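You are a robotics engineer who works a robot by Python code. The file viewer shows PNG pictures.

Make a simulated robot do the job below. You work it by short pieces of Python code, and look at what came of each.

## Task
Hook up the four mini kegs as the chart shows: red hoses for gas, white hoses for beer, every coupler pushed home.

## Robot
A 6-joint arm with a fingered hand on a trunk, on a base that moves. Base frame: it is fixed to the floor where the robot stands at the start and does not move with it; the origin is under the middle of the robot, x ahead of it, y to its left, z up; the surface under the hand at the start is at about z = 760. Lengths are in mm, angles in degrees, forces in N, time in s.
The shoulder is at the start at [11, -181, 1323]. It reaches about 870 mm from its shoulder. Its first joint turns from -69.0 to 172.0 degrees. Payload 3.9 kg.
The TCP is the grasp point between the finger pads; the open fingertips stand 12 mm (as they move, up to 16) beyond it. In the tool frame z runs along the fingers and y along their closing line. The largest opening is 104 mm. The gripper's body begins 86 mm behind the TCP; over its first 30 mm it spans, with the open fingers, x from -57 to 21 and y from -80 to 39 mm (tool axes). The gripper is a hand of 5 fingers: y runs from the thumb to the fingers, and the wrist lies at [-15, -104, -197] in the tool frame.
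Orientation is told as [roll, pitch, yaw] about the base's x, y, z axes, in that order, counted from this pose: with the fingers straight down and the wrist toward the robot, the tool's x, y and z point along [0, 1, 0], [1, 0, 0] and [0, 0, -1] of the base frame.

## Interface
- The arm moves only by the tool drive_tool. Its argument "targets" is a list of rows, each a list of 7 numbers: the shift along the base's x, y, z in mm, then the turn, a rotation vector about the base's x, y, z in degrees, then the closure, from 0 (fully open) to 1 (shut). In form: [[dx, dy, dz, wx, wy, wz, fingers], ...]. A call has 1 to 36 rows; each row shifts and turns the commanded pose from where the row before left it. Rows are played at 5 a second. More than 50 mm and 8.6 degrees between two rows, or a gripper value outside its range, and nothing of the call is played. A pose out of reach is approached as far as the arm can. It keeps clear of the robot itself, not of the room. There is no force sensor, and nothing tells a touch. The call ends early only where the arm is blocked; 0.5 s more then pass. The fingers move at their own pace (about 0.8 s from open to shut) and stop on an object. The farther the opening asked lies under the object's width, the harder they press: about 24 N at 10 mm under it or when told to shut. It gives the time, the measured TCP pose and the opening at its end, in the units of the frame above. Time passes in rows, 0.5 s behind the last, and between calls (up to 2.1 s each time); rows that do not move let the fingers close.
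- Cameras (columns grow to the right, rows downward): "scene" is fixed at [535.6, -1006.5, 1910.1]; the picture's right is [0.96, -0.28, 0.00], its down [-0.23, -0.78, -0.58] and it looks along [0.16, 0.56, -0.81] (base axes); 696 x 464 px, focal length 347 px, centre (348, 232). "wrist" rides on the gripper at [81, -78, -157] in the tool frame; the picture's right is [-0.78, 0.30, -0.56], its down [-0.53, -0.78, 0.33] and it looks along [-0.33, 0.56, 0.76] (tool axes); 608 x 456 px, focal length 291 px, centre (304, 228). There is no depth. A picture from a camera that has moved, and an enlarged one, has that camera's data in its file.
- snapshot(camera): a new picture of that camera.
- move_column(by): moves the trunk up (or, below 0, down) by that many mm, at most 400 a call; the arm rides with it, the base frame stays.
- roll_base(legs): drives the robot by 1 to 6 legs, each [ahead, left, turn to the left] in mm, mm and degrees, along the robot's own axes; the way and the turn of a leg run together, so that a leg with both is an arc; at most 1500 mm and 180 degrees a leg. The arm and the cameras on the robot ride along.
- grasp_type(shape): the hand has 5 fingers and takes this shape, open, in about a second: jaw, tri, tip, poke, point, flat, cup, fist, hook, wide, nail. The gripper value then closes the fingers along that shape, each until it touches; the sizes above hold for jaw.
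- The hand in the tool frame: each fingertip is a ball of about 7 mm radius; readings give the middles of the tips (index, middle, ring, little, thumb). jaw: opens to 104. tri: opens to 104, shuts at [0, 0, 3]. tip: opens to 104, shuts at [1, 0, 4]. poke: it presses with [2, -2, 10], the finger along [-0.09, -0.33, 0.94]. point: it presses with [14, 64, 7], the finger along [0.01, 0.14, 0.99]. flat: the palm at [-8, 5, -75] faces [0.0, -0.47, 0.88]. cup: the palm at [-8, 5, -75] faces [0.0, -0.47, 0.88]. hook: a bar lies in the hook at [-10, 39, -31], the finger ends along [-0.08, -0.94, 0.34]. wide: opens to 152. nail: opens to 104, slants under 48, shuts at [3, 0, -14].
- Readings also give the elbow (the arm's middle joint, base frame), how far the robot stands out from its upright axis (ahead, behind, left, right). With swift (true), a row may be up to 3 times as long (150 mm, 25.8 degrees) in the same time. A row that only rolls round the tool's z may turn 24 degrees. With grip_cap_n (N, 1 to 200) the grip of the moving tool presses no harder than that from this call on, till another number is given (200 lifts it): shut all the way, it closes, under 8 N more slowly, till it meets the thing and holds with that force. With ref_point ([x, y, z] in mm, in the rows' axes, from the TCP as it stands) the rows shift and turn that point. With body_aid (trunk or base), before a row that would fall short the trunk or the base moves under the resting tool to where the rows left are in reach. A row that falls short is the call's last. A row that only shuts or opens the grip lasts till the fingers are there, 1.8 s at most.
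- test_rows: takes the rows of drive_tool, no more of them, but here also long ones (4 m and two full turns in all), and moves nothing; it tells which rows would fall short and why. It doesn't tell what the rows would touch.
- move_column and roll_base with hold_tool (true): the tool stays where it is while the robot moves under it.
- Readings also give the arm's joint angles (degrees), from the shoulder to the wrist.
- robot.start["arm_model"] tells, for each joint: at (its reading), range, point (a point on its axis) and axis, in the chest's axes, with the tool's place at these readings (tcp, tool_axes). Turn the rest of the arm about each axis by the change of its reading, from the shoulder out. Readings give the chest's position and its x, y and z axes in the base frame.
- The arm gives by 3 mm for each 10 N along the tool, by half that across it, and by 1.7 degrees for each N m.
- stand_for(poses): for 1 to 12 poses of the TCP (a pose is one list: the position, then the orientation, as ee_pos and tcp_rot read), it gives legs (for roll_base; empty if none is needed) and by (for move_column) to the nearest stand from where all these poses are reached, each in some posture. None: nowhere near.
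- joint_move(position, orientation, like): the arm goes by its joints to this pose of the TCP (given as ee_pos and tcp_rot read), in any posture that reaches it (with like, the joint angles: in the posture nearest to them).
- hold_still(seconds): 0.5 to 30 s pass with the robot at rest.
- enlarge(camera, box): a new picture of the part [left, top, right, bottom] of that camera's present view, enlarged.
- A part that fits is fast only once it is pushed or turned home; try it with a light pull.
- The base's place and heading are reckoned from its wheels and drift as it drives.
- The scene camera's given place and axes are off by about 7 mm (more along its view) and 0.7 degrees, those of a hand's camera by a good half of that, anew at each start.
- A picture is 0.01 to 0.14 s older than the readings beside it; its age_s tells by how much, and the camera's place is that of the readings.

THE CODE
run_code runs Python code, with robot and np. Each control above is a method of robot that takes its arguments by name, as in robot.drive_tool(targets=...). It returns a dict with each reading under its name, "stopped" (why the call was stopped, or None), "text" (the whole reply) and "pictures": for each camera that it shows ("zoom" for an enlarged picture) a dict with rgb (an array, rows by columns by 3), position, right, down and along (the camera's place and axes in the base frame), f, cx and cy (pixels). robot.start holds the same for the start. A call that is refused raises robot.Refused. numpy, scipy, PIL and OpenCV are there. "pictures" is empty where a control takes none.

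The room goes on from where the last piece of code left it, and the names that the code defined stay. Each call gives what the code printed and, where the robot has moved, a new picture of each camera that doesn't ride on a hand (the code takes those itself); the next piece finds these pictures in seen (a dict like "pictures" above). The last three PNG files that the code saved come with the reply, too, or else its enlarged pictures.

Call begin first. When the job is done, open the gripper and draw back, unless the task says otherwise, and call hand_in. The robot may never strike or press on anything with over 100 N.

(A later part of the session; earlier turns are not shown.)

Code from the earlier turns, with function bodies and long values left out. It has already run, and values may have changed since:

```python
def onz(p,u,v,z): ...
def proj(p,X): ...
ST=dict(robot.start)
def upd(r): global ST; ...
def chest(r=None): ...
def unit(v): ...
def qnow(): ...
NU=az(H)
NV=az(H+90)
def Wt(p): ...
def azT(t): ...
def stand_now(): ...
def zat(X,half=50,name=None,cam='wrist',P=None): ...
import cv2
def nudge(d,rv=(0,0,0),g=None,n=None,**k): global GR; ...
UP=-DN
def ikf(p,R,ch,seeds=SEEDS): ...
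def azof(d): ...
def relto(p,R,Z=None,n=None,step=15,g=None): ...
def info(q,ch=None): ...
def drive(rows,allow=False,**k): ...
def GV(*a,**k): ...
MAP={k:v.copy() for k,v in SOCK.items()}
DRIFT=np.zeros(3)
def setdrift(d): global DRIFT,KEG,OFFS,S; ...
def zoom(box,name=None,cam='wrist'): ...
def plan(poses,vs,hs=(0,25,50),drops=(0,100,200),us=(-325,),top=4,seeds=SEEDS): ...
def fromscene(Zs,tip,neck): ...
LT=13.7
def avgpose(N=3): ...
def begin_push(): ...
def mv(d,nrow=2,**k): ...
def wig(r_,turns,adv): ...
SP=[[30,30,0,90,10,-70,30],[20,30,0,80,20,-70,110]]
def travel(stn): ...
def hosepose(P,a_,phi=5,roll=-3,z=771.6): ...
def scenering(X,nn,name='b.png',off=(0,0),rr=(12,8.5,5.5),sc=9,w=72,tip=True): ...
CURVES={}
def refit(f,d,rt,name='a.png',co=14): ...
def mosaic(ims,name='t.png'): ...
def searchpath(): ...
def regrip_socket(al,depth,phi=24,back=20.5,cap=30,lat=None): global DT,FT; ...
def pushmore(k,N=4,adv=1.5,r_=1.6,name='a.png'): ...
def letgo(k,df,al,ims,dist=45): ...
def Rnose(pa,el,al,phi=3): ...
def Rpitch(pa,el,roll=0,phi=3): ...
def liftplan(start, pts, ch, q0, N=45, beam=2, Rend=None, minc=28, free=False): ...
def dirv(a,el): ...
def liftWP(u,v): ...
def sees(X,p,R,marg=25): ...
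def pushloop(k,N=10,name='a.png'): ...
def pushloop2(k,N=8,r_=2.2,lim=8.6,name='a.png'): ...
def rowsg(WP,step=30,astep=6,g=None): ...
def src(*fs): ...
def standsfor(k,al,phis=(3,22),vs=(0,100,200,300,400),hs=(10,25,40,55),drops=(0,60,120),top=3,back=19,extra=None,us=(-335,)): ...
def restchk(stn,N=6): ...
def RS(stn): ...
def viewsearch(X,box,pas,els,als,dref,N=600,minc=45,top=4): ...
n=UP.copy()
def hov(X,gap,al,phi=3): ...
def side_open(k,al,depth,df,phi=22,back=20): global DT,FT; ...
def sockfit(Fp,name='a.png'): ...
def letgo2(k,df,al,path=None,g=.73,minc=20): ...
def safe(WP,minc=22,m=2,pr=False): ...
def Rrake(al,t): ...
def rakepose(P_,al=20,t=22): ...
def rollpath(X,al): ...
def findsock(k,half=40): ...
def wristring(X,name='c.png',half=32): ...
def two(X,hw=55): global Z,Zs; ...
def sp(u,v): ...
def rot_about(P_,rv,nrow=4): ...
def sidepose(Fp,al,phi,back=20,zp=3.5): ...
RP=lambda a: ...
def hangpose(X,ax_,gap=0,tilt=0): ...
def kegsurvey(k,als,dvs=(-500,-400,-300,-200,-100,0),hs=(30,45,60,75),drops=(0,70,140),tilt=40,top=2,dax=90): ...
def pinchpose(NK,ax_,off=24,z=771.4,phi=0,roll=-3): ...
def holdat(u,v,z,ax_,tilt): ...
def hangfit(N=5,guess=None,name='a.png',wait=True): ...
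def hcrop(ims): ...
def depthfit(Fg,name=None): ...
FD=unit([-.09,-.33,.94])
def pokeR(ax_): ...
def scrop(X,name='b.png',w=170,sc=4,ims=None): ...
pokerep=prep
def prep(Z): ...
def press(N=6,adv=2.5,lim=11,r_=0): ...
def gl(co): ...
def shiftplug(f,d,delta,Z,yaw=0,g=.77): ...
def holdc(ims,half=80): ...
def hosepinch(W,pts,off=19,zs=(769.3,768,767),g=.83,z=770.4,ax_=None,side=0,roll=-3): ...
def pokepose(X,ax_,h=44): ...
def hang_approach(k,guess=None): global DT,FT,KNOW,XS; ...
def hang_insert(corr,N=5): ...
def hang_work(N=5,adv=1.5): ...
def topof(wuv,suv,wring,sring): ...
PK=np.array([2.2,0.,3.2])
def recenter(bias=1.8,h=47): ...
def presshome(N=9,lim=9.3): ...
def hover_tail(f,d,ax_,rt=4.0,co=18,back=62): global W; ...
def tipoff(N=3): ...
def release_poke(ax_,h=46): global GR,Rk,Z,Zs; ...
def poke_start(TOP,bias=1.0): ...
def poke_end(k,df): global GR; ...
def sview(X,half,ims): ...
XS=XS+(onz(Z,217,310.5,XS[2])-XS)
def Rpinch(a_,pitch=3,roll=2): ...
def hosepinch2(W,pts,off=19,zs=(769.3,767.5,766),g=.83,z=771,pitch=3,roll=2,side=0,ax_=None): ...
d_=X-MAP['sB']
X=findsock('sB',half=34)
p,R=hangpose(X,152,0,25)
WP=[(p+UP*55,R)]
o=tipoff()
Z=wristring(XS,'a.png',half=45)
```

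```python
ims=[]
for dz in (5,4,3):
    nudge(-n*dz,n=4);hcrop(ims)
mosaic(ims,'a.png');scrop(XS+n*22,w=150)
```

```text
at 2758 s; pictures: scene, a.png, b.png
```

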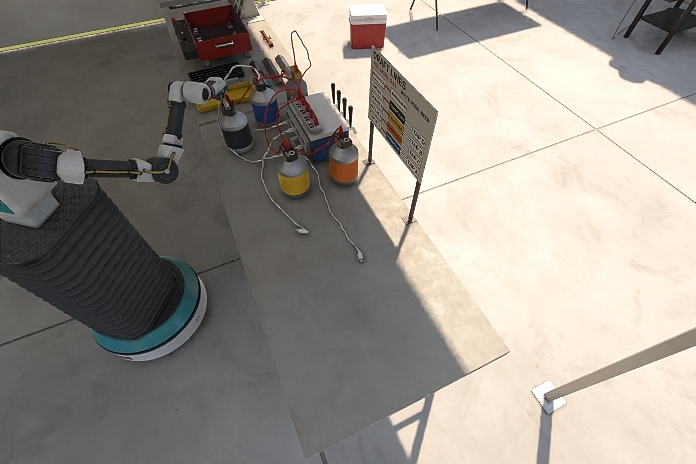

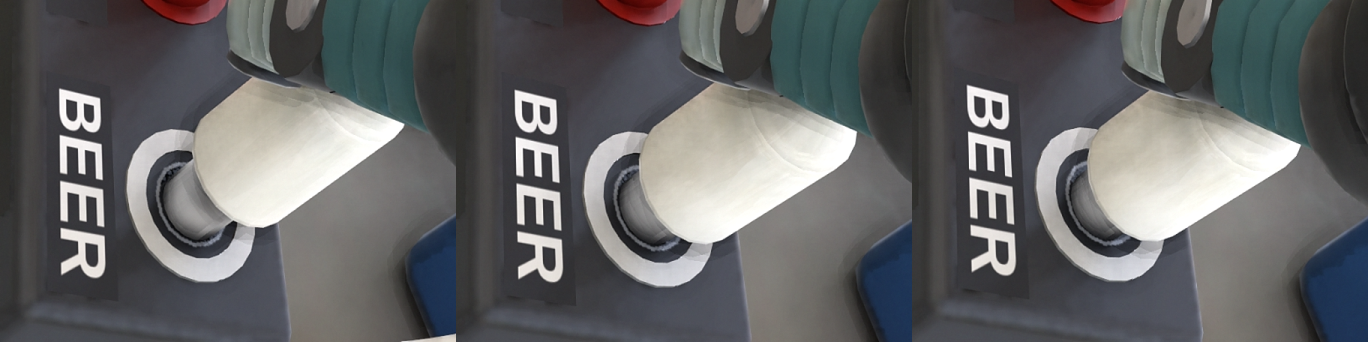

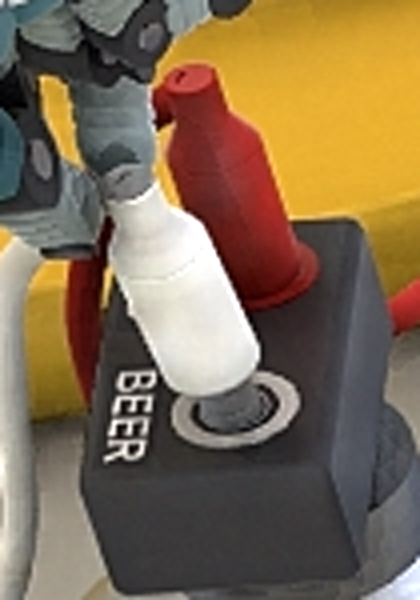

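```python
hang_work(5,1.4)
```

```text
[[8.7, 1.1, 4.3], [-8.4, 2.7, 6.6]] [-0.1, -3.2, 4.6]
at 2769 s; pictures: scene, a.png, b.png
```

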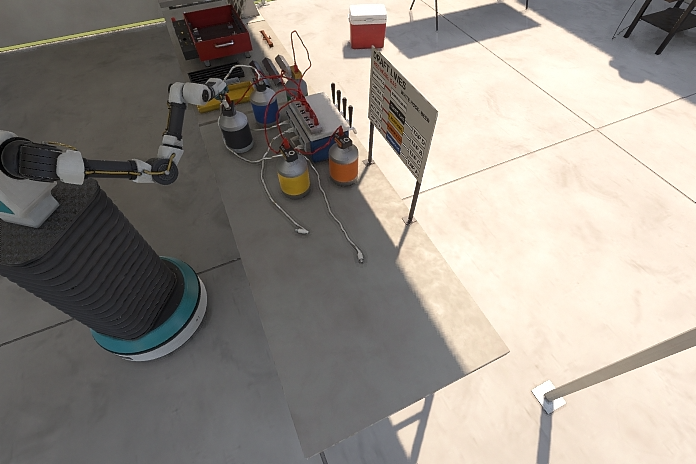

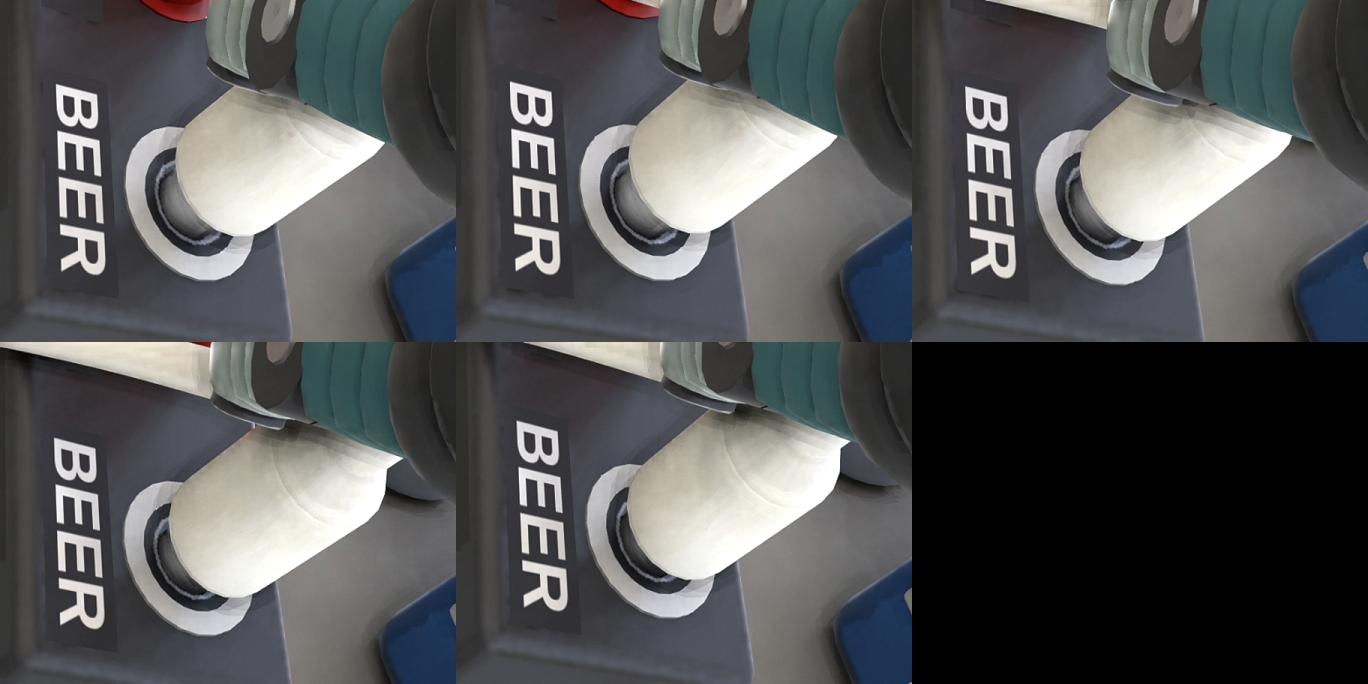

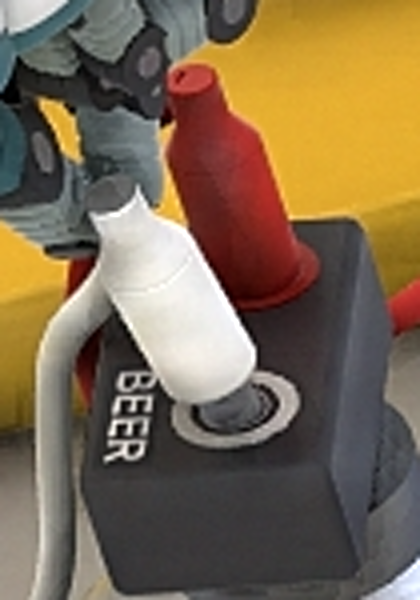

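```python
nudge(UP*6+azT(152)*4,n=4);nudge(UP*24+azT(152)*4,n=5);scrop(XS+n*22,'c.png',w=150)
nudge(UP*25,n=3)
GR=0.;upd(robot.grasp_type(shape='poke'));Rk=pokeR(152);pk=XS+UP*(50+7+22)-Rk@PK;safe([(pk,Rk),(pk-UP*40,Rk)]);relto(pk,Rk,step=10);nudge([0,0,0],n=2)
Z=zat(XS+n*28,60,'w.png');Zs=zat(XS+n*25,25,'s.png',cam='scene');print('wrist',proj(Z,XS),proj(Z,XS+n*46),'scene',proj(Zs,XS),proj(Zs,XS+n*46),ST['fingertips'][0])
```

```text
path: arm (194, 'kegs', 16) hand (32, 'plsG', 9) score 37
wrist [217.3 308.7] [362.7 175.6] scene [367.8 299.8] [326.2 173.3] [2.3, -0.7, 3.3]
at 2777 s; pictures: scene, c.png, w.png, s.png
```

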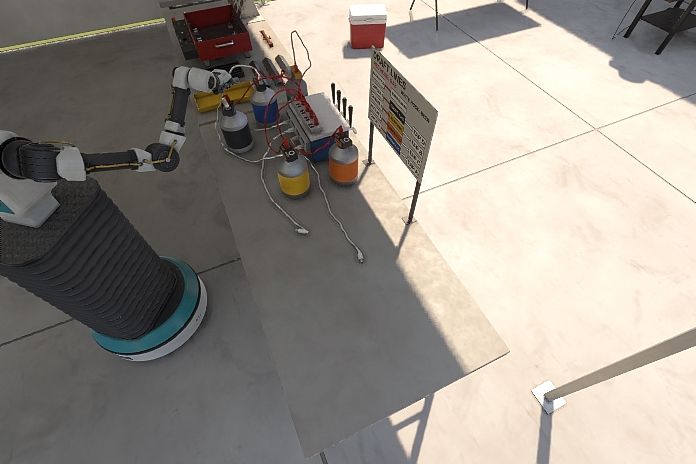

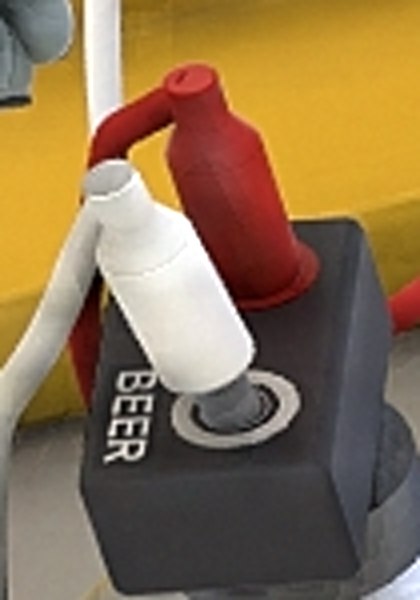

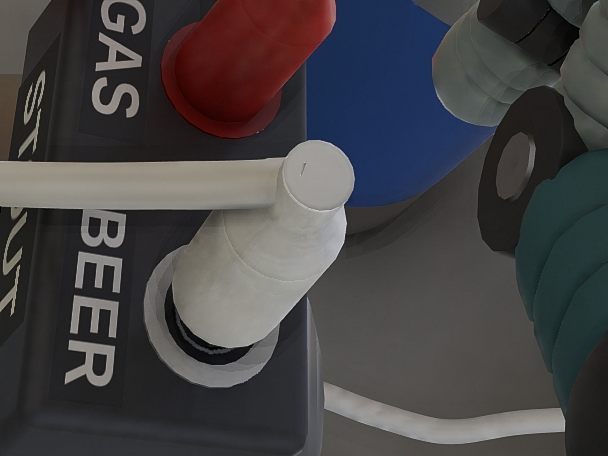

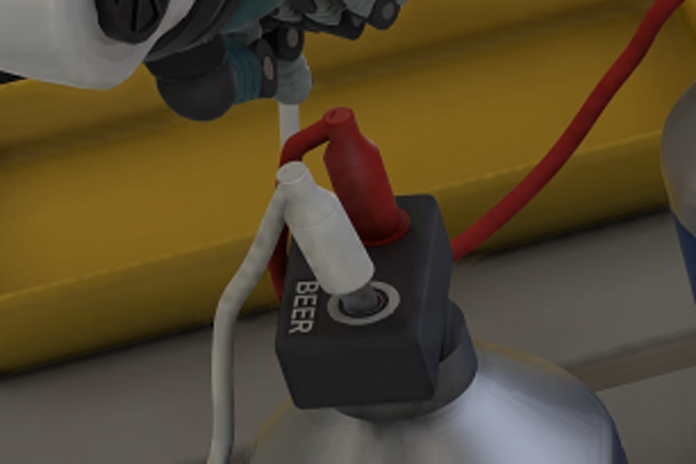

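```python
TOP=topof((318,176),(292,173),(212,312),(364,302));print(Wt(TOP)-Wt(XS))
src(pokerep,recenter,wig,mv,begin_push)
print(PK,FD,LT)
```

```text
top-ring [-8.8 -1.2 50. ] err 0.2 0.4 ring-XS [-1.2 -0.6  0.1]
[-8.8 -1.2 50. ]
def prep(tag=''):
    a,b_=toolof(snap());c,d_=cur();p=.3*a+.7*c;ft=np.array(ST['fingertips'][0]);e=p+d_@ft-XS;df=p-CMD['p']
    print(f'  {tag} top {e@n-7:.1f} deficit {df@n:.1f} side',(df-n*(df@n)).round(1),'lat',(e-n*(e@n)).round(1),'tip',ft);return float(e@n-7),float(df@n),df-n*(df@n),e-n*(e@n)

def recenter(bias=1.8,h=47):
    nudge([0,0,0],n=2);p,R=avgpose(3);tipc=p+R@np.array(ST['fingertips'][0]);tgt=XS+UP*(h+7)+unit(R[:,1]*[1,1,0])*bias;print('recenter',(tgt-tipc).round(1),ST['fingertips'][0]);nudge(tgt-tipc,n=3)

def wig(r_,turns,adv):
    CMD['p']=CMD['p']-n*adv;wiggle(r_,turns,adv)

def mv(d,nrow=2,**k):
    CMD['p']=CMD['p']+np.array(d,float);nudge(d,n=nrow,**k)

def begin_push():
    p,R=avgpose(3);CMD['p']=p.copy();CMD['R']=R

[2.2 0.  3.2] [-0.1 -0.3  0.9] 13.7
at 2777 s; pictures: none, as the robot has not moved
```

```python
XS=XS+(-NU*.8-NV*.4);TOP=XS+NU*-8.8+NV*-1.2+UP*50
axp=unit(TOP-XS);p,R=avgpose(3);tipc=p+R@np.array(ST['fingertips'][0]);yh=unit(R[:,1]*[1,1,0])
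tgt=TOP+axp*(7+5)+NU*1.0+yh*.4
nudge(tgt-tipc+UP*5,n=5);p,R=avgpose(3);tipc=p+R@np.array(ST['fingertips'][0]);nudge(tgt-tipc,n=3);nudge([0,0,0],n=2)
scrop(XS+n*38,'c.png',w=150);Z=zat(XS+n*36,45,'w.png');p,R=avgpose(3);tipc=p+R@np.array(ST['fingertips'][0]);print(Wt(tipc)-Wt(TOP),proj(Z,TOP),proj(Z,tipc),proj(Z,XS))
```

```text
[-1.6 -0.4 13.4] [308.6 193.7] [370.9 130.1] [141.8 388. ]
at 2784 s; pictures: scene, c.png, w.png
```

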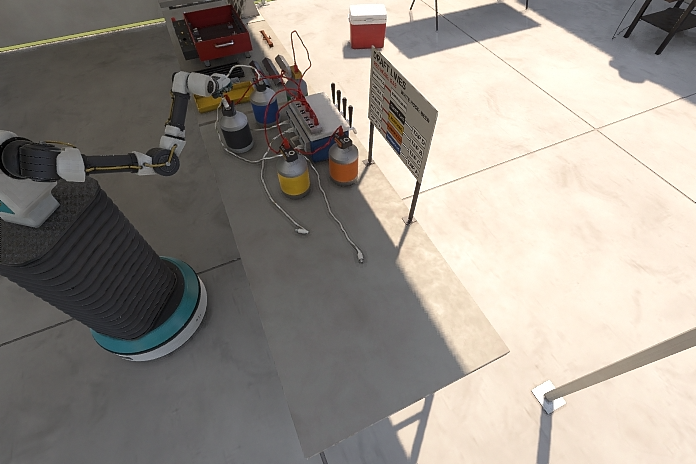

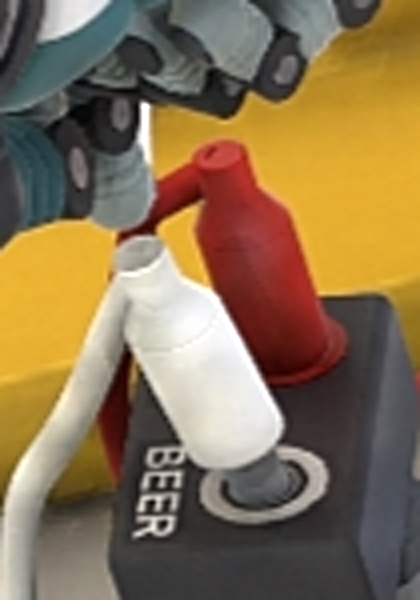

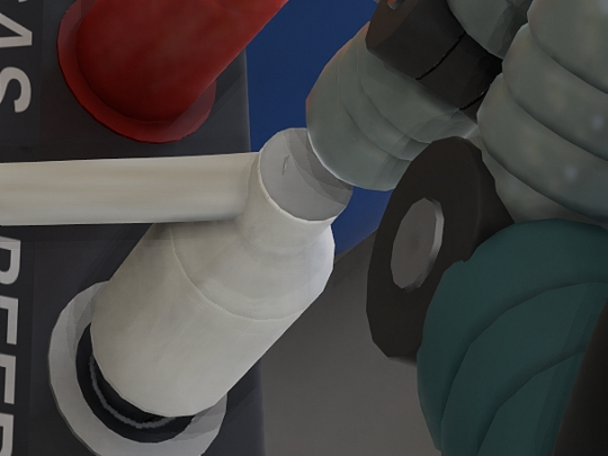

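```python
XS=XS+NV*1.5;nudge(NU*1.2+NV*1.9,n=3);begin_push();pokerep('start');ims=[]
mv(-n*4,3);pokerep('a');mv(-n*2.5,3);pokerep('b');scrop(XS+n*38,'b.png',w=150);mv(-n*1.8,3);pokerep('touch')
scrop(XS+n*38,'c.png',w=150);Z=zat(XS+n*34,50,'w.png')
```

```text
start top 56.0 deficit 0.0 side [ 0.3 -0.2  0. ] lat [-7.2 -2.4  0. ] tip [ 2.3 -0.7  3.3]
  a top 51.3 deficit -0.7 side [-0.4 -0.5  0. ] lat [-7.9 -2.7  0. ] tip [ 2.3 -0.7  3.3]
  b top 49.9 deficit 0.4 side [-0.9 -0.9  0. ] lat [-8.5 -3.2  0. ] tip [ 2.3 -0.7  3.3]
  touch top 49.5 deficit 1.2 side [-1.6 -0.6  0. ] lat [-7.6  1.1  0. ] tip [2.2 3.5 4.1]
at 2791 s; pictures: scene, b.png, c.png, w.png
```

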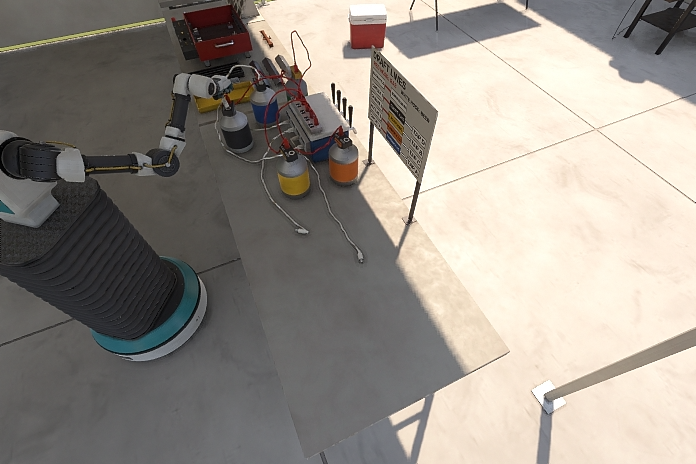

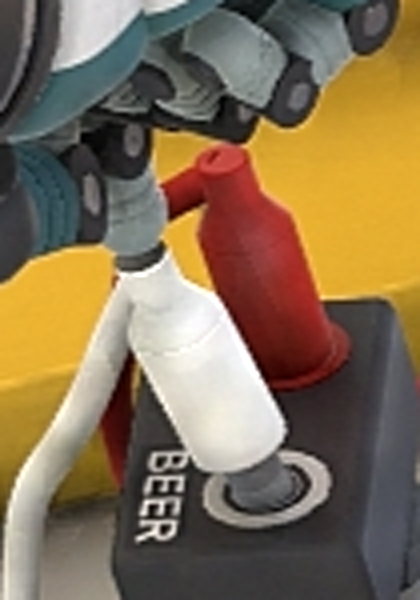

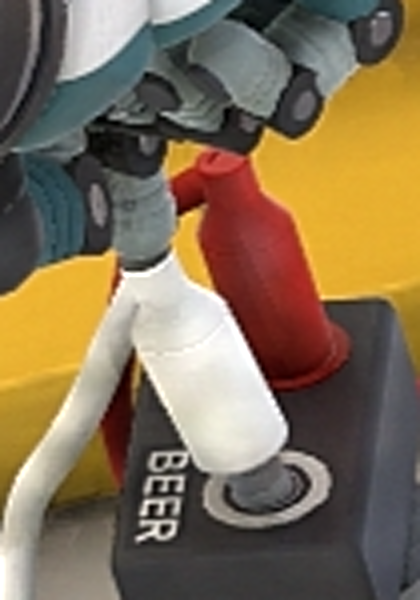

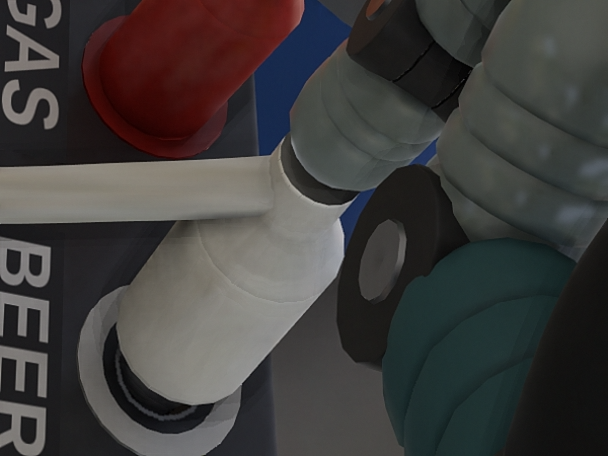

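```python
ims=[];mv(-n*.8,2)
for i in range(3):
    h,df,sd,lat=pokerep();c=-lat/np.linalg.norm(lat)*min(2.6,np.linalg.norm(lat));mv(c-n*.2,3);hcrop(ims)
h,df,sd,lat=pokerep();mosaic(ims,'a.png');scrop(XS+n*34,'c.png',w=150);Z=zat(XS+n*32,52,'w.png')
```

```text
top 48.0 deficit 0.0 side [-0.5 -0.2  0. ] lat [-8.9 -3.8  0. ] tip [ 2.7 -1.8  1.8]
   top 47.1 deficit 0.3 side [-0.4 -0.6  0. ] lat [-4.5 -3.1  0. ] tip [ 0.9 -1.4  2.8]
   top 45.9 deficit -0.9 side [-0.7 -1.   0. ] lat [-1.9  3.4  0. ] tip [1.9 3.6 4.5]
   top 46.5 deficit 0.1 side [-0.4 -0.5  0. ] lat [-3.8 -5.5  0. ] tip [ 2.8 -3.8  2.1]
at 2796 s; pictures: scene, a.png, c.png, w.png
```

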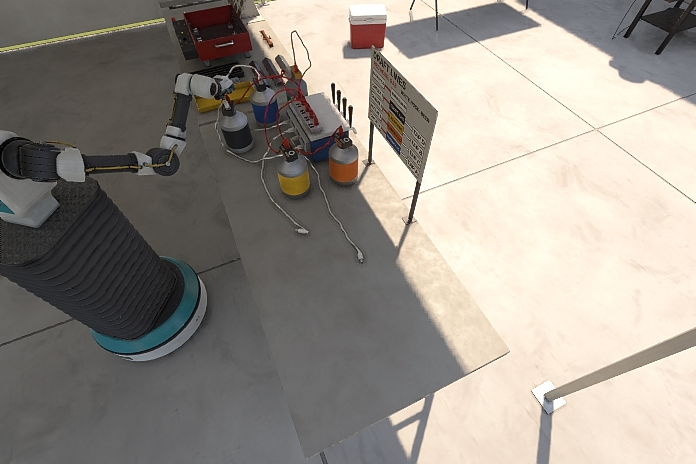

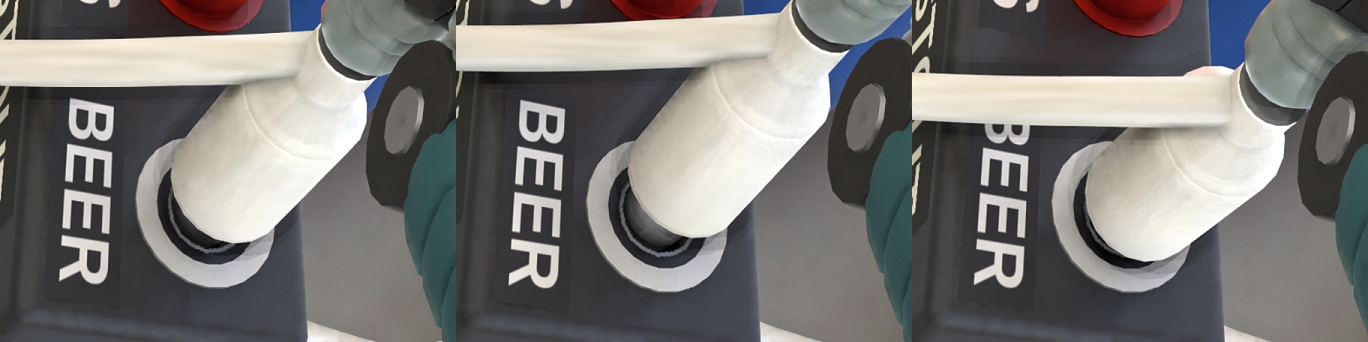

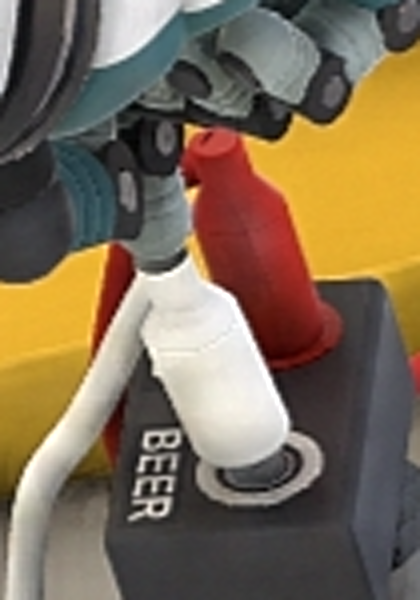

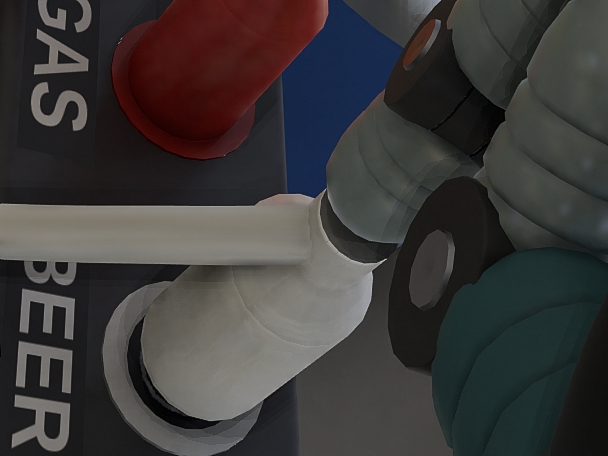

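```python
def handlat():
    p,R=avgpose(2);e=p+R@np.array([2.3,-.4,3.3])-XS;return e-n*(e@n)
ims=[];hl=handlat();print(hl);mv(-hl-n*.6,4);pokerep();hcrop(ims)
mv(-n*1.2,3);pokerep();hcrop(ims);print(handlat())
mosaic(ims,'a.png');scrop(XS+n*34,'c.png',w=150)
```

```text
[-2.5 -2.2  0. ]
   top 47.0 deficit 0.2 side [-1.  -0.4  0. ] lat [-2.  -3.9  0. ] tip [ 2.7 -4.2  1. ]
   top 45.2 deficit -0.2 side [-1.3 -0.1  0. ] lat [-1.7 -1.   0. ] tip [ 3.  -1.8  2. ]
[-0.2  0.4  0. ]
at 2800 s; pictures: scene, a.png, c.png
```

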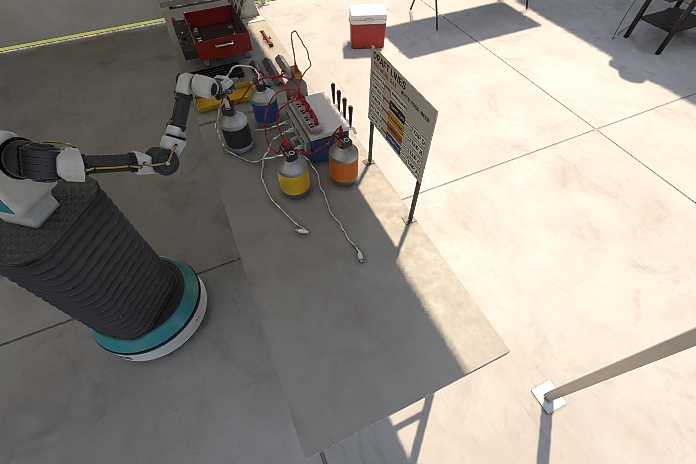

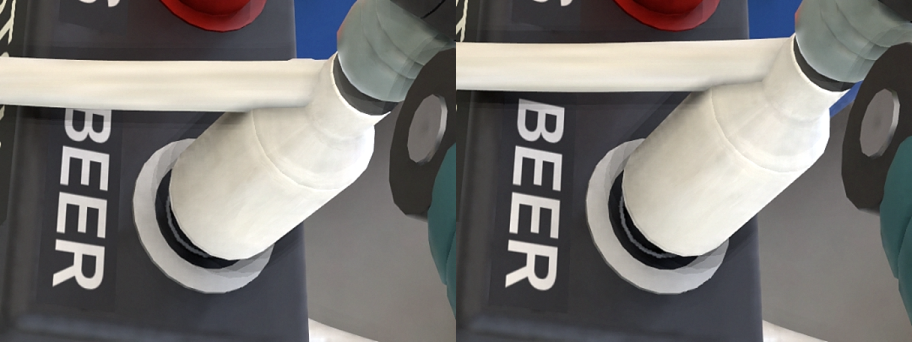

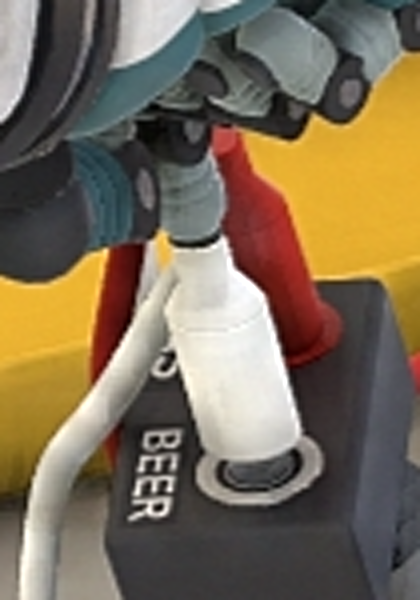

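```python
ims=[]
for i in range(4):
    wig(1.3,1,1.6);h,df,sd,lat=pokerep();hcrop(ims)
    if np.linalg.norm(lat)>5: break
mosaic(ims,'a.png');scrop(XS+n*30,'c.png',w=150)
```

```text
top 45.4 deficit 1.0 side [-1.7 -0.1  0. ] lat [-2.2 -0.8  0. ] tip [ 3.2 -1.4  1.5]
   top 43.1 deficit 0.8 side [-1.4 -1.8  0. ] lat [0.7 1.5 0. ] tip [2.1 2.8 3.4]
   top 42.6 deficit 2.7 side [-2.2 -0.3  0. ] lat [-0.7  2.5  0. ] tip [2.5 1.9 4. ]
   top 41.7 deficit 3.5 side [-0.4  0.8  0. ] lat [-1.6 -2.4  0. ] tip [ 3.  -4.3  1.9]
at 2808 s; pictures: scene, a.png, c.png
```

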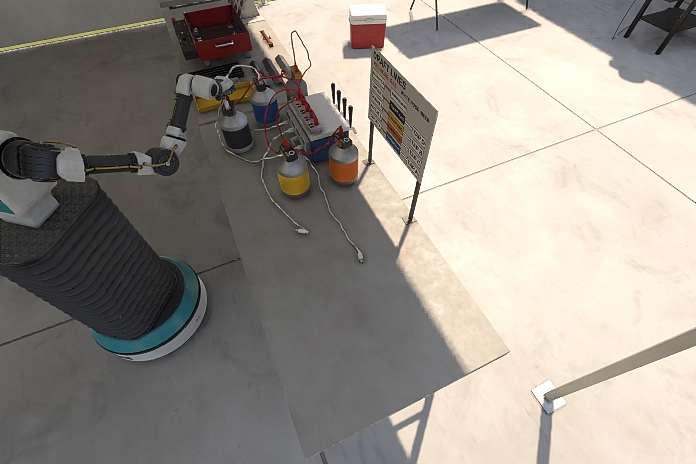

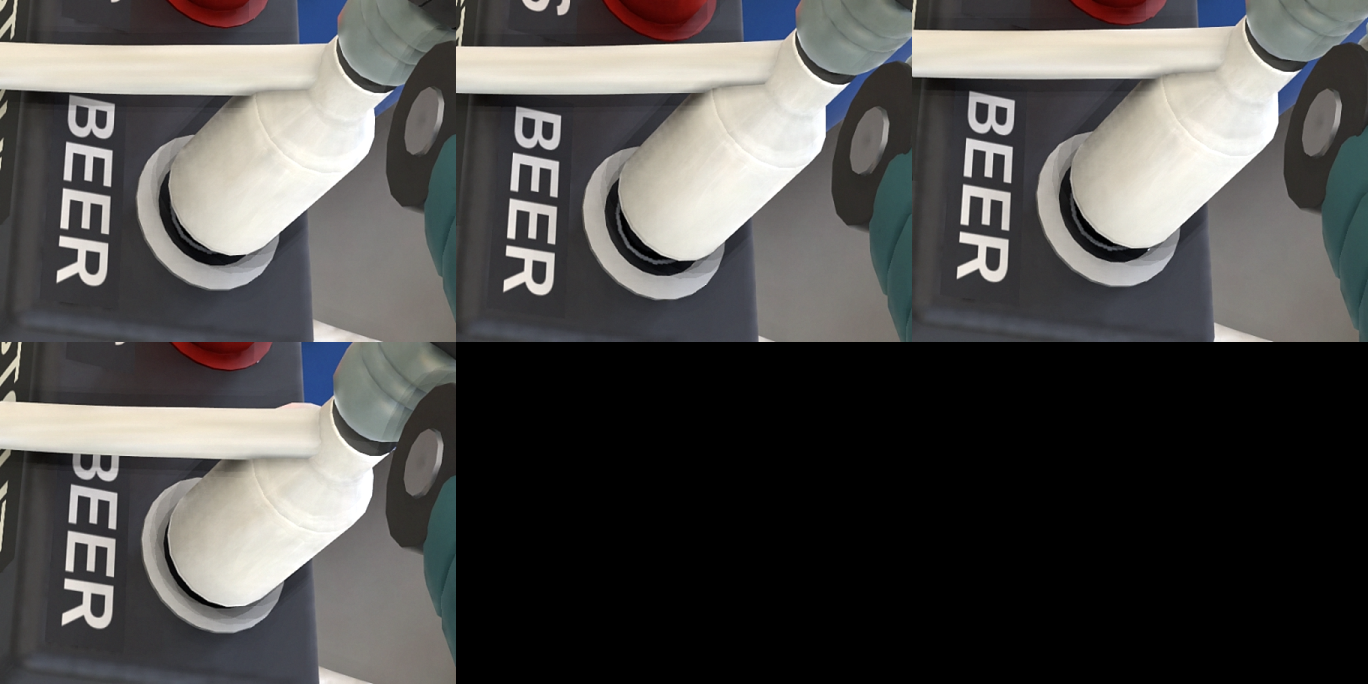

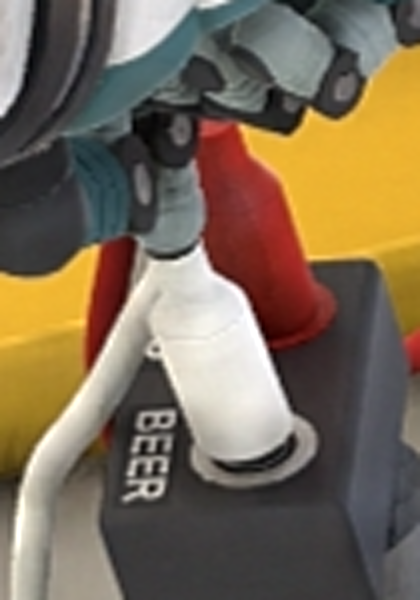

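```python
h,df=presshome()
```

```text
now top 41.7 deficit 3.5 side [-0.4  0.8  0. ] lat [-1.6 -2.4  0. ] tip [ 3.  -4.3  1.9]
   top 41.9 deficit 5.0 side [-1.   1.3  0. ] lat [-2.3 -1.9  0. ] tip [ 3.4 -5.5  0.9]
   top 41.2 deficit 5.6 side [-0.6  0.5  0. ] lat [-0.8 -2.   0. ] tip [ 3.5 -5.4  0.1]
   top 37.5 deficit 3.9 side [-1.4  0.3  0. ] lat [-0.7 -1.1  0. ] tip [ 3.  -5.2  0.1]
   top 36.6 deficit 5.7 side [-1.3  1.3  0. ] lat [-2.2 -1.1  0. ] tip [ 4.2 -6.9  0.4]
   top 36.9 deficit 7.7 side [-1.1  1.5  0. ] lat [-0.1 -0.3  0. ] tip [ 3.4 -6.4  0.1]
   top 37.5 deficit 9.6 side [-2.   0.2  0. ] lat [0.1 0.5 0. ] tip [ 3.1 -4.   0.3]
at 2823 s; pictures: scene, a.png, b.png
```

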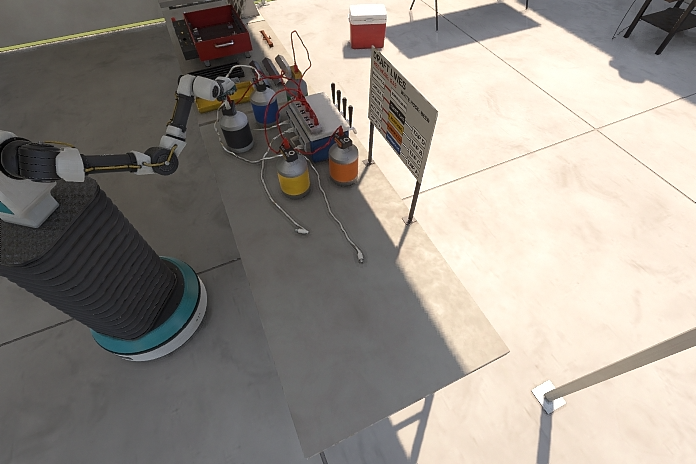

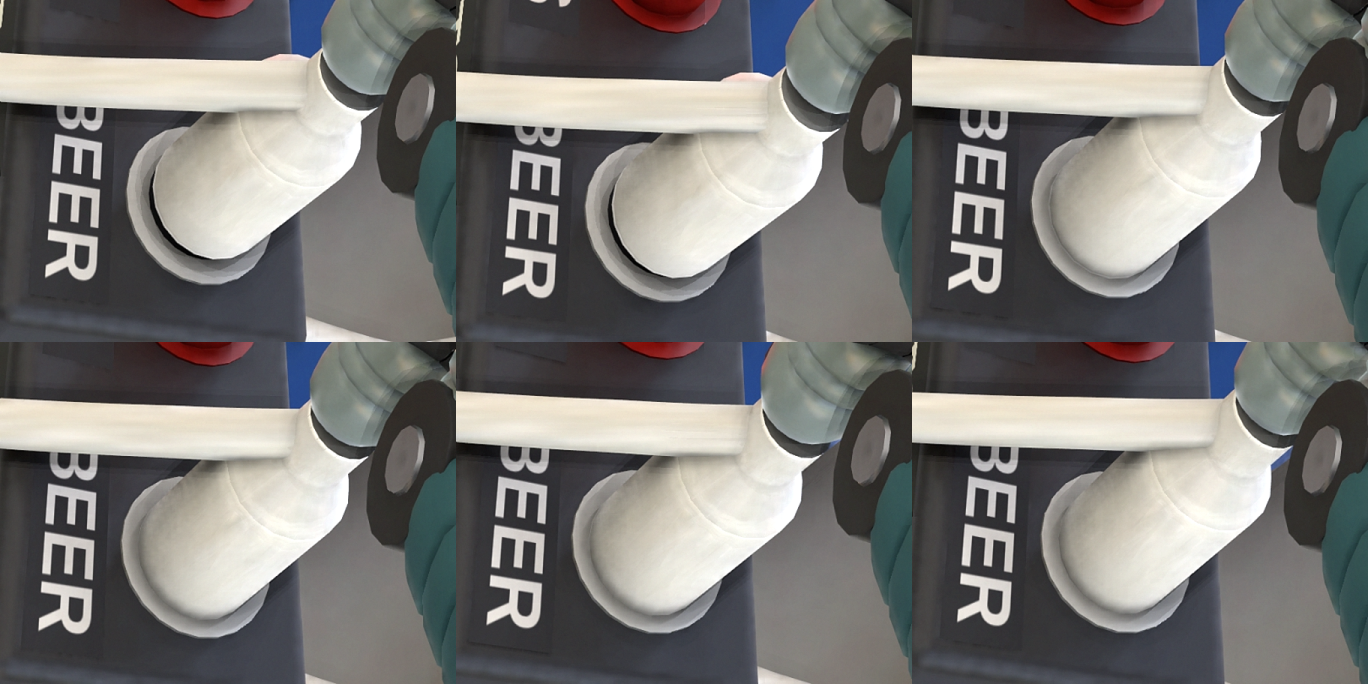

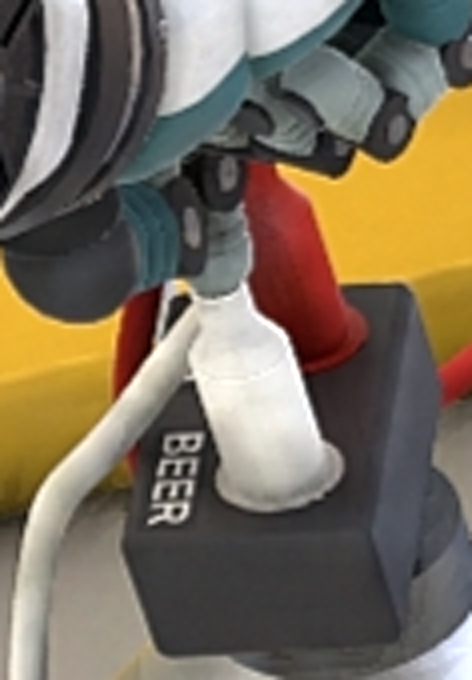

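```python
poke_end('sB',df)
Zs2=zoom([255,195,345,255],'s.png','scene');Zs=zoom([195,70,385,270],'c.png','scene')
```

```text
at 2832 s; pictures: scene, b.png, s.png, c.png
```

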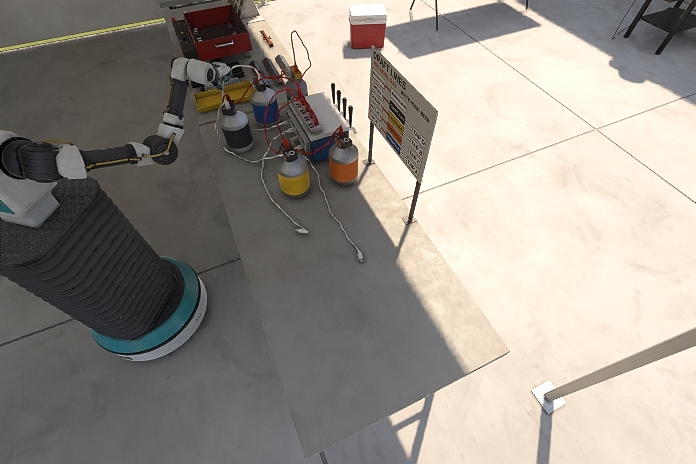

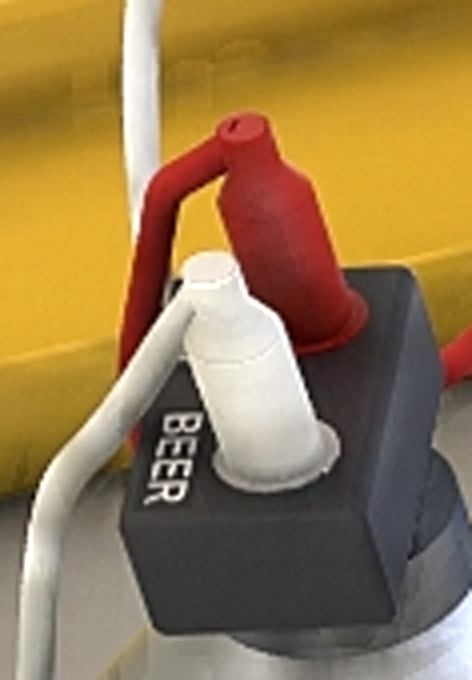

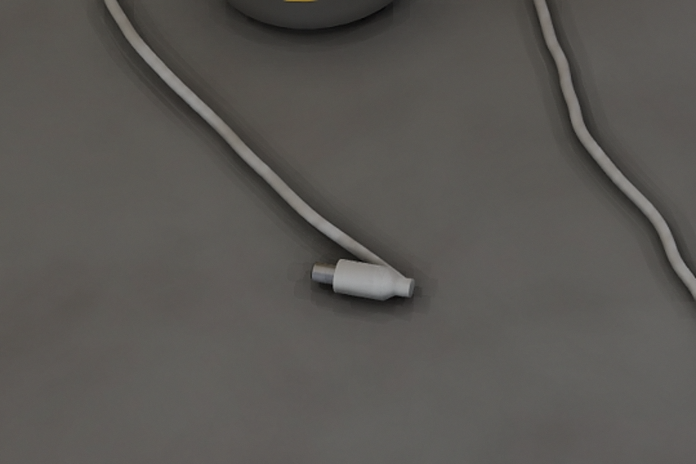

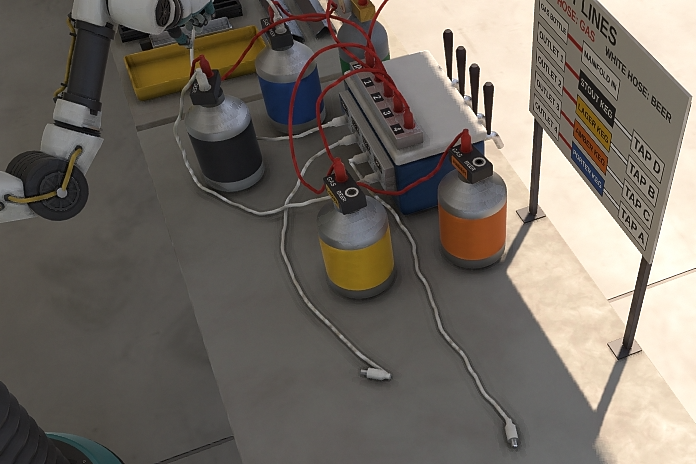

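```python
f,d=fromscene(Zs2,(311,272),(411,288))
hp=[onz(Zs2,*uv,768) for uv in ((411,288),(350,243),(300,208),(250,160),(200,107),(150,55))];print([Wt(h).round() for h in hp],azof(hp[2]-hp[0]))
D0=DRIFT.copy();Dn=NU*40+NV*36
fN=f-D0+Dn;NK=fN-d*39;print(Wt(fN),Wt(NK));setdrift(Dn)
for a0,a1 in ((azof(d),azof(d)+25),):
    P_=[hosepose(fN-d*13,a0,phi=0,z=772),hosepose(fN-d*13-NV*30,a1,phi=0,z=772),pinchpose(NK-NV*20,120,19)]
    print(a0,a1);o=plan(P_,vs=(-750,-650,-550,-450),hs=(40,56,72,88),drops=(120,180),us=(-600,-480,-360),top=5,seeds=SP)
a0=azof(-d);P_=[hosepose(fN-d*13,a0,phi=0,z=772),hosepose(NK-NV*26,a0+80,phi=0,z=772),pinchpose(NK,120,19)]
print(a0);o=plan(P_,vs=(-450,-350,-250,-150,-50),hs=(10,25,40,56),drops=(120,180),us=(-600,-480,-360),top=5,seeds=SP)
setdrift(D0)
```

```text
scene plug [ 234.4 -195.5  769.3] 144.4 55
[array([ 268., -218.,  768.]), array([ 249., -177.,  768.]), array([ 232., -144.,  768.]), array([ 218., -102.,  768.]), array([205., -55., 768.]), array([191.,  -7., 768.])] 115.6
[ 286.7 -194.1  769.3] [ 318.4 -216.8  769.3]
144.4 169.4
   (42.5, 43, (110, 'table', 9), (-360, -550, 72, 120), [[19, 37, 77, 28, -56, 12], [16, 47, 76, 59, -55, -22], [19, 33, 77, 7, -62, 40]])
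   (32.7, 33, (86, 'table', 18), (-360, -650, 72, 180), [[41, 28, 67, 19, -64, 7], [39, 37, 69, 47, -66, -22], [41, 25, 67, -1, -68, 34]])
   (32.2, 32, (74, 'table', 18), (-360, -550, 72, 180), [[18, 45, 90, 32, -63, 19], [12, 58, 88, 65, -55, -11], [19, 40, 90, 13, -72, 43]])
   (30.8, 31, (123, 'table', 15), (-360, -650, 88, 120), [[14, 48, 69, 33, -48, 24], [7, 58, 68, 69, -43, -15], [15, 45, 68, 13, -58, 53]])
   (27.6, 28, (97, 'table', 9), (-360, -450, 56, 120), [[24, 25, 81, 26, -62, -2], [24, 35, 78, 54, -66, -33], [23, 21, 81, 5, -64, 25]])
-35.6
   (-12.0, -2, (-8, 'kegl', 15), (-360, -50, 40, 120), [[47, 26, 36, -5, -115, 141], [6, 40, 87, 0, -86, 85], [-18, 65, 95, 45, -33, 27]])
at 2832 s; pictures: none, as the robot has not moved
```

```python
setdrift(Dn)
P_=[pinchpose(NK,116,70),(pinchpose(NK,116,70)[0]+UP*110,pinchpose(NK,116,70)[1]),pinchpose(NK+NV*20,116,19),(pinchpose(NK,116,19)[0]+UP*62-azT(116)*62,pinchpose(NK,116,19)[1])]
o=plan(P_,vs=(-500,-400,-300,-200),hs=(48,56,64),drops=(120,),us=(-520,-450,-380),top=4,seeds=SP)
setdrift(D0)
CURVES['w2']=np.array([[160,370,1020],[110,385,1010],[80,380,960],[80,350,880],[120,290,810],[190,200,770],[260,140,768],[340,125,780]],float)
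nudge(UP*40,n=3);travel(o[0][3]);setdrift(Dn);print(stand_now())
```

```text
(36.2, 36, (124, 'table', 9), (-450, -400, 64, 120), [[26, 33, 67, 11, -57, 31], [28, 40, 81, 17, -74, 32], [25, 36, 65, 16, -54, 29], [13, 54, 77, 32, -56, 33]])
   (34.3, 34, (122, 'table', 9), (-450, -300, 56, 120), [[20, 34, 75, 17, -58, 26], [23, 42, 89, 23, -73, 29], [20, 38, 72, 21, -55, 24], [11, 56, 79, 39, -54, 27]])
   (34.3, 34, (128, 'table', 9), (-450, -200, 48, 120), [[17, 36, 79, 23, -56, 19], [19, 45, 93, 30, -71, 24], [19, 39, 74, 28, -54, 15], [13, 56, 77, 45, -53, 15]])
   (28.9, 29, (124, 'table', 9), (-450, -300, 48, 120), [[32, 22, 68, 10, -58, 16], [35, 26, 81, 13, -75, 17], [33, 26, 64, 14, -56, 13], [29, 39, 72, 28, -62, 12]])
stand (-568, 75, 57.1, 0.0) None
t 2836.2 pos [357.9, 429.7, 1332.9] rot [18.5, -42.0, 35.1] gap 19.9 q [45.8, 28.6, 0.0, 104.8, 8.8, -71.0, 29.4] base [-275.1, 36.2, 65.2] stop None
stand (-435, -408, 64.6, 1.0) None
stand (-434, -408, 64.6, 120.0) None
(-434, -408, 64.6, 120.0)
at 2843 s; pictures: scene
```

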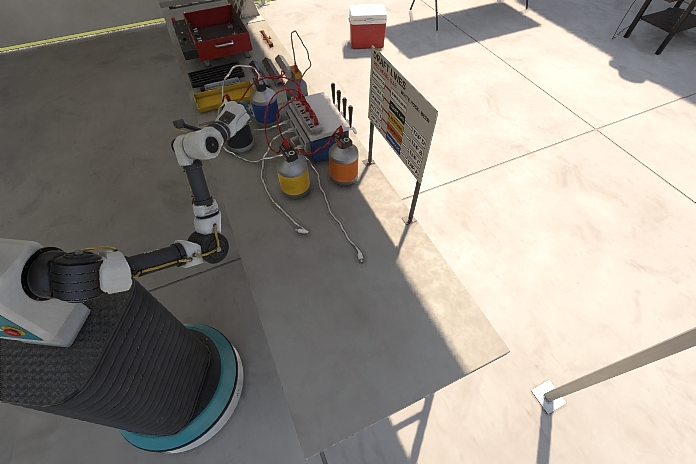

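```python
pv,Rv=pinchpose(NK,116,19);pv=pv+UP*70-azT(116)*30;q1=ikf(pv,Rv,chest(),SP);print(info(q1));GV(pv,Rv,q1=q1,minc=15,g=.8);nudge([0,0,0],n=2)
f1,d1,Z=refit(fN,d,5.0,'a.png',co=24);print('shift',Wt(f1)-Wt(fN))
NK1=f1-d1*39;W=zat(NK1+azT(116)*50,130,'w.png');print(proj(W,NK1))
```

```text
q[17, 49, 0, 80, 26, -63, 35] T[323, -227, 841] det -0.71 d[-33, -17, -93] z[5, 2, -100] cl(102, 'table', 8)
t 2846.3 pos [649.9, -133.1, 838.1] rot [0.2, -3.5, 34.3] gap 19.9 q [16.5, 48.6, 0.0, 81.1, 24.8, -62.7, 35.9] base [-74.5, -423.1, 72.8] stop None
plug [ 289.  -191.8  769.3] 148.3 score 0.63 tool [ 42.3 -22.4  68.6]
shift [2.3 2.3 0. ]
[440.9 304.2]
at 2847 s; pictures: scene, a.png, w.png
```

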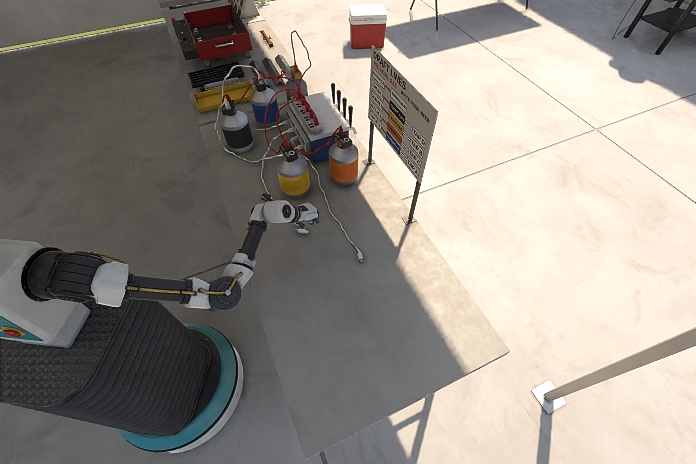

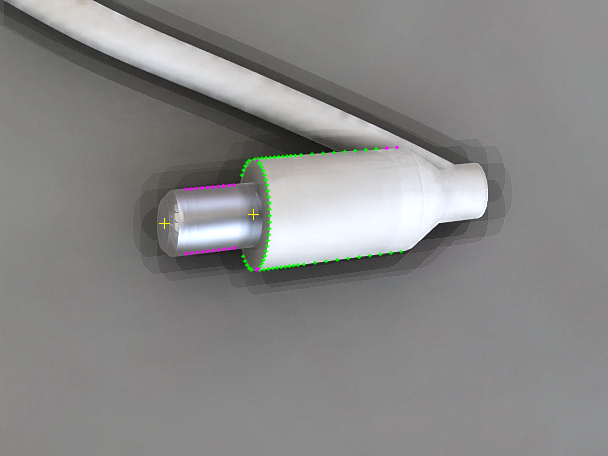

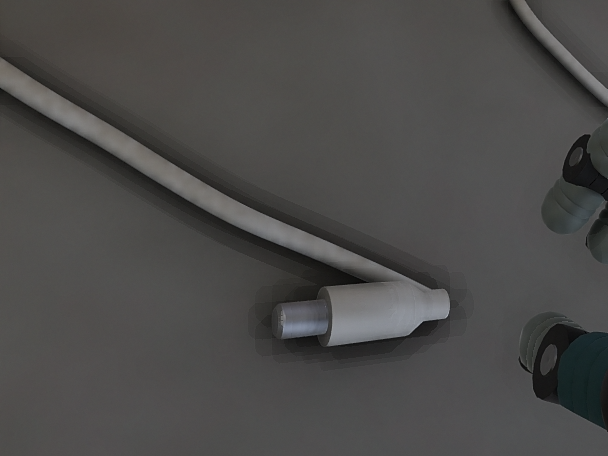

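```python
setdrift(Dn+(f1-fN)*[1,1,0])
nudge(azT(26)*70+UP*10,n=5);nudge([0,0,0],n=3);W2=zat(NK1+azT(116)*50,130,'a.png')
from scipy import ndimage as ndi
def ridge(P,thr=None):
    g=np.asarray(P['rgb']).astype(np.float32).mean(2);bg=ndi.median_filter(cv2.resize(g,None,fx=.25,fy=.25),31);bg=cv2.resize(bg,(g.shape[1],g.shape[0]))
    m=g>bg*1.18;m=ndi.binary_opening(m,iterations=2);return ndi.distance_transform_edt(m)
D1=ridge(W);D2=ridge(W2)
def hoseheights(W,W2,D1,D2,cols,rows):
    out=[]
    for u,(r0,r1) in zip(cols,rows):
        v=r0+int(D1[r0:r1,u].argmax());zs=np.arange(760,800,.25);sc=[]
        for z in zs:
            a,b=proj(W2,onz(W,u,v,z));sc.append(ndi.map_coordinates(D2,[[b],[a]],order=1)[0])
        z=zs[int(np.argmax(sc))];P=onz(W,u,v,z);out.append(P);print(u,v,Wt(P).round(1),'dist',round(np.linalg.norm(P-NK1)),round(max(sc),1))
    return out
HP=hoseheights(W,W2,D1,D2,(340,300,260,220,180,140,100,60,20),[(240,280),(220,262),(200,250),(180,230),(160,210),(135,185),(110,160),(85,135),(60,110)])
```

```text
340 255 [ 304.1 -179.1  770. ] dist 38 13.3
300 241 [ 297.5 -168.2  767.5] dist 51 14.1
260 224 [ 290.1 -157.5  769.5] dist 64 14.7
220 205 [ 284.1 -146.5  769.5] dist 76 15.9
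180 181 [ 279.4 -134.4  768.5] dist 89 15.9
140 157 [ 275.1 -122.4  766.8] dist 102 16.8
100 131 [ 270.6 -110.8  767. ] dist 114 16.3
60 109 [267.4 -97.8 760. ] dist 127 0.0
20 85 [262.9 -87.1 760. ] dist 139 0.0
at 2849 s; pictures: scene, a.png
```

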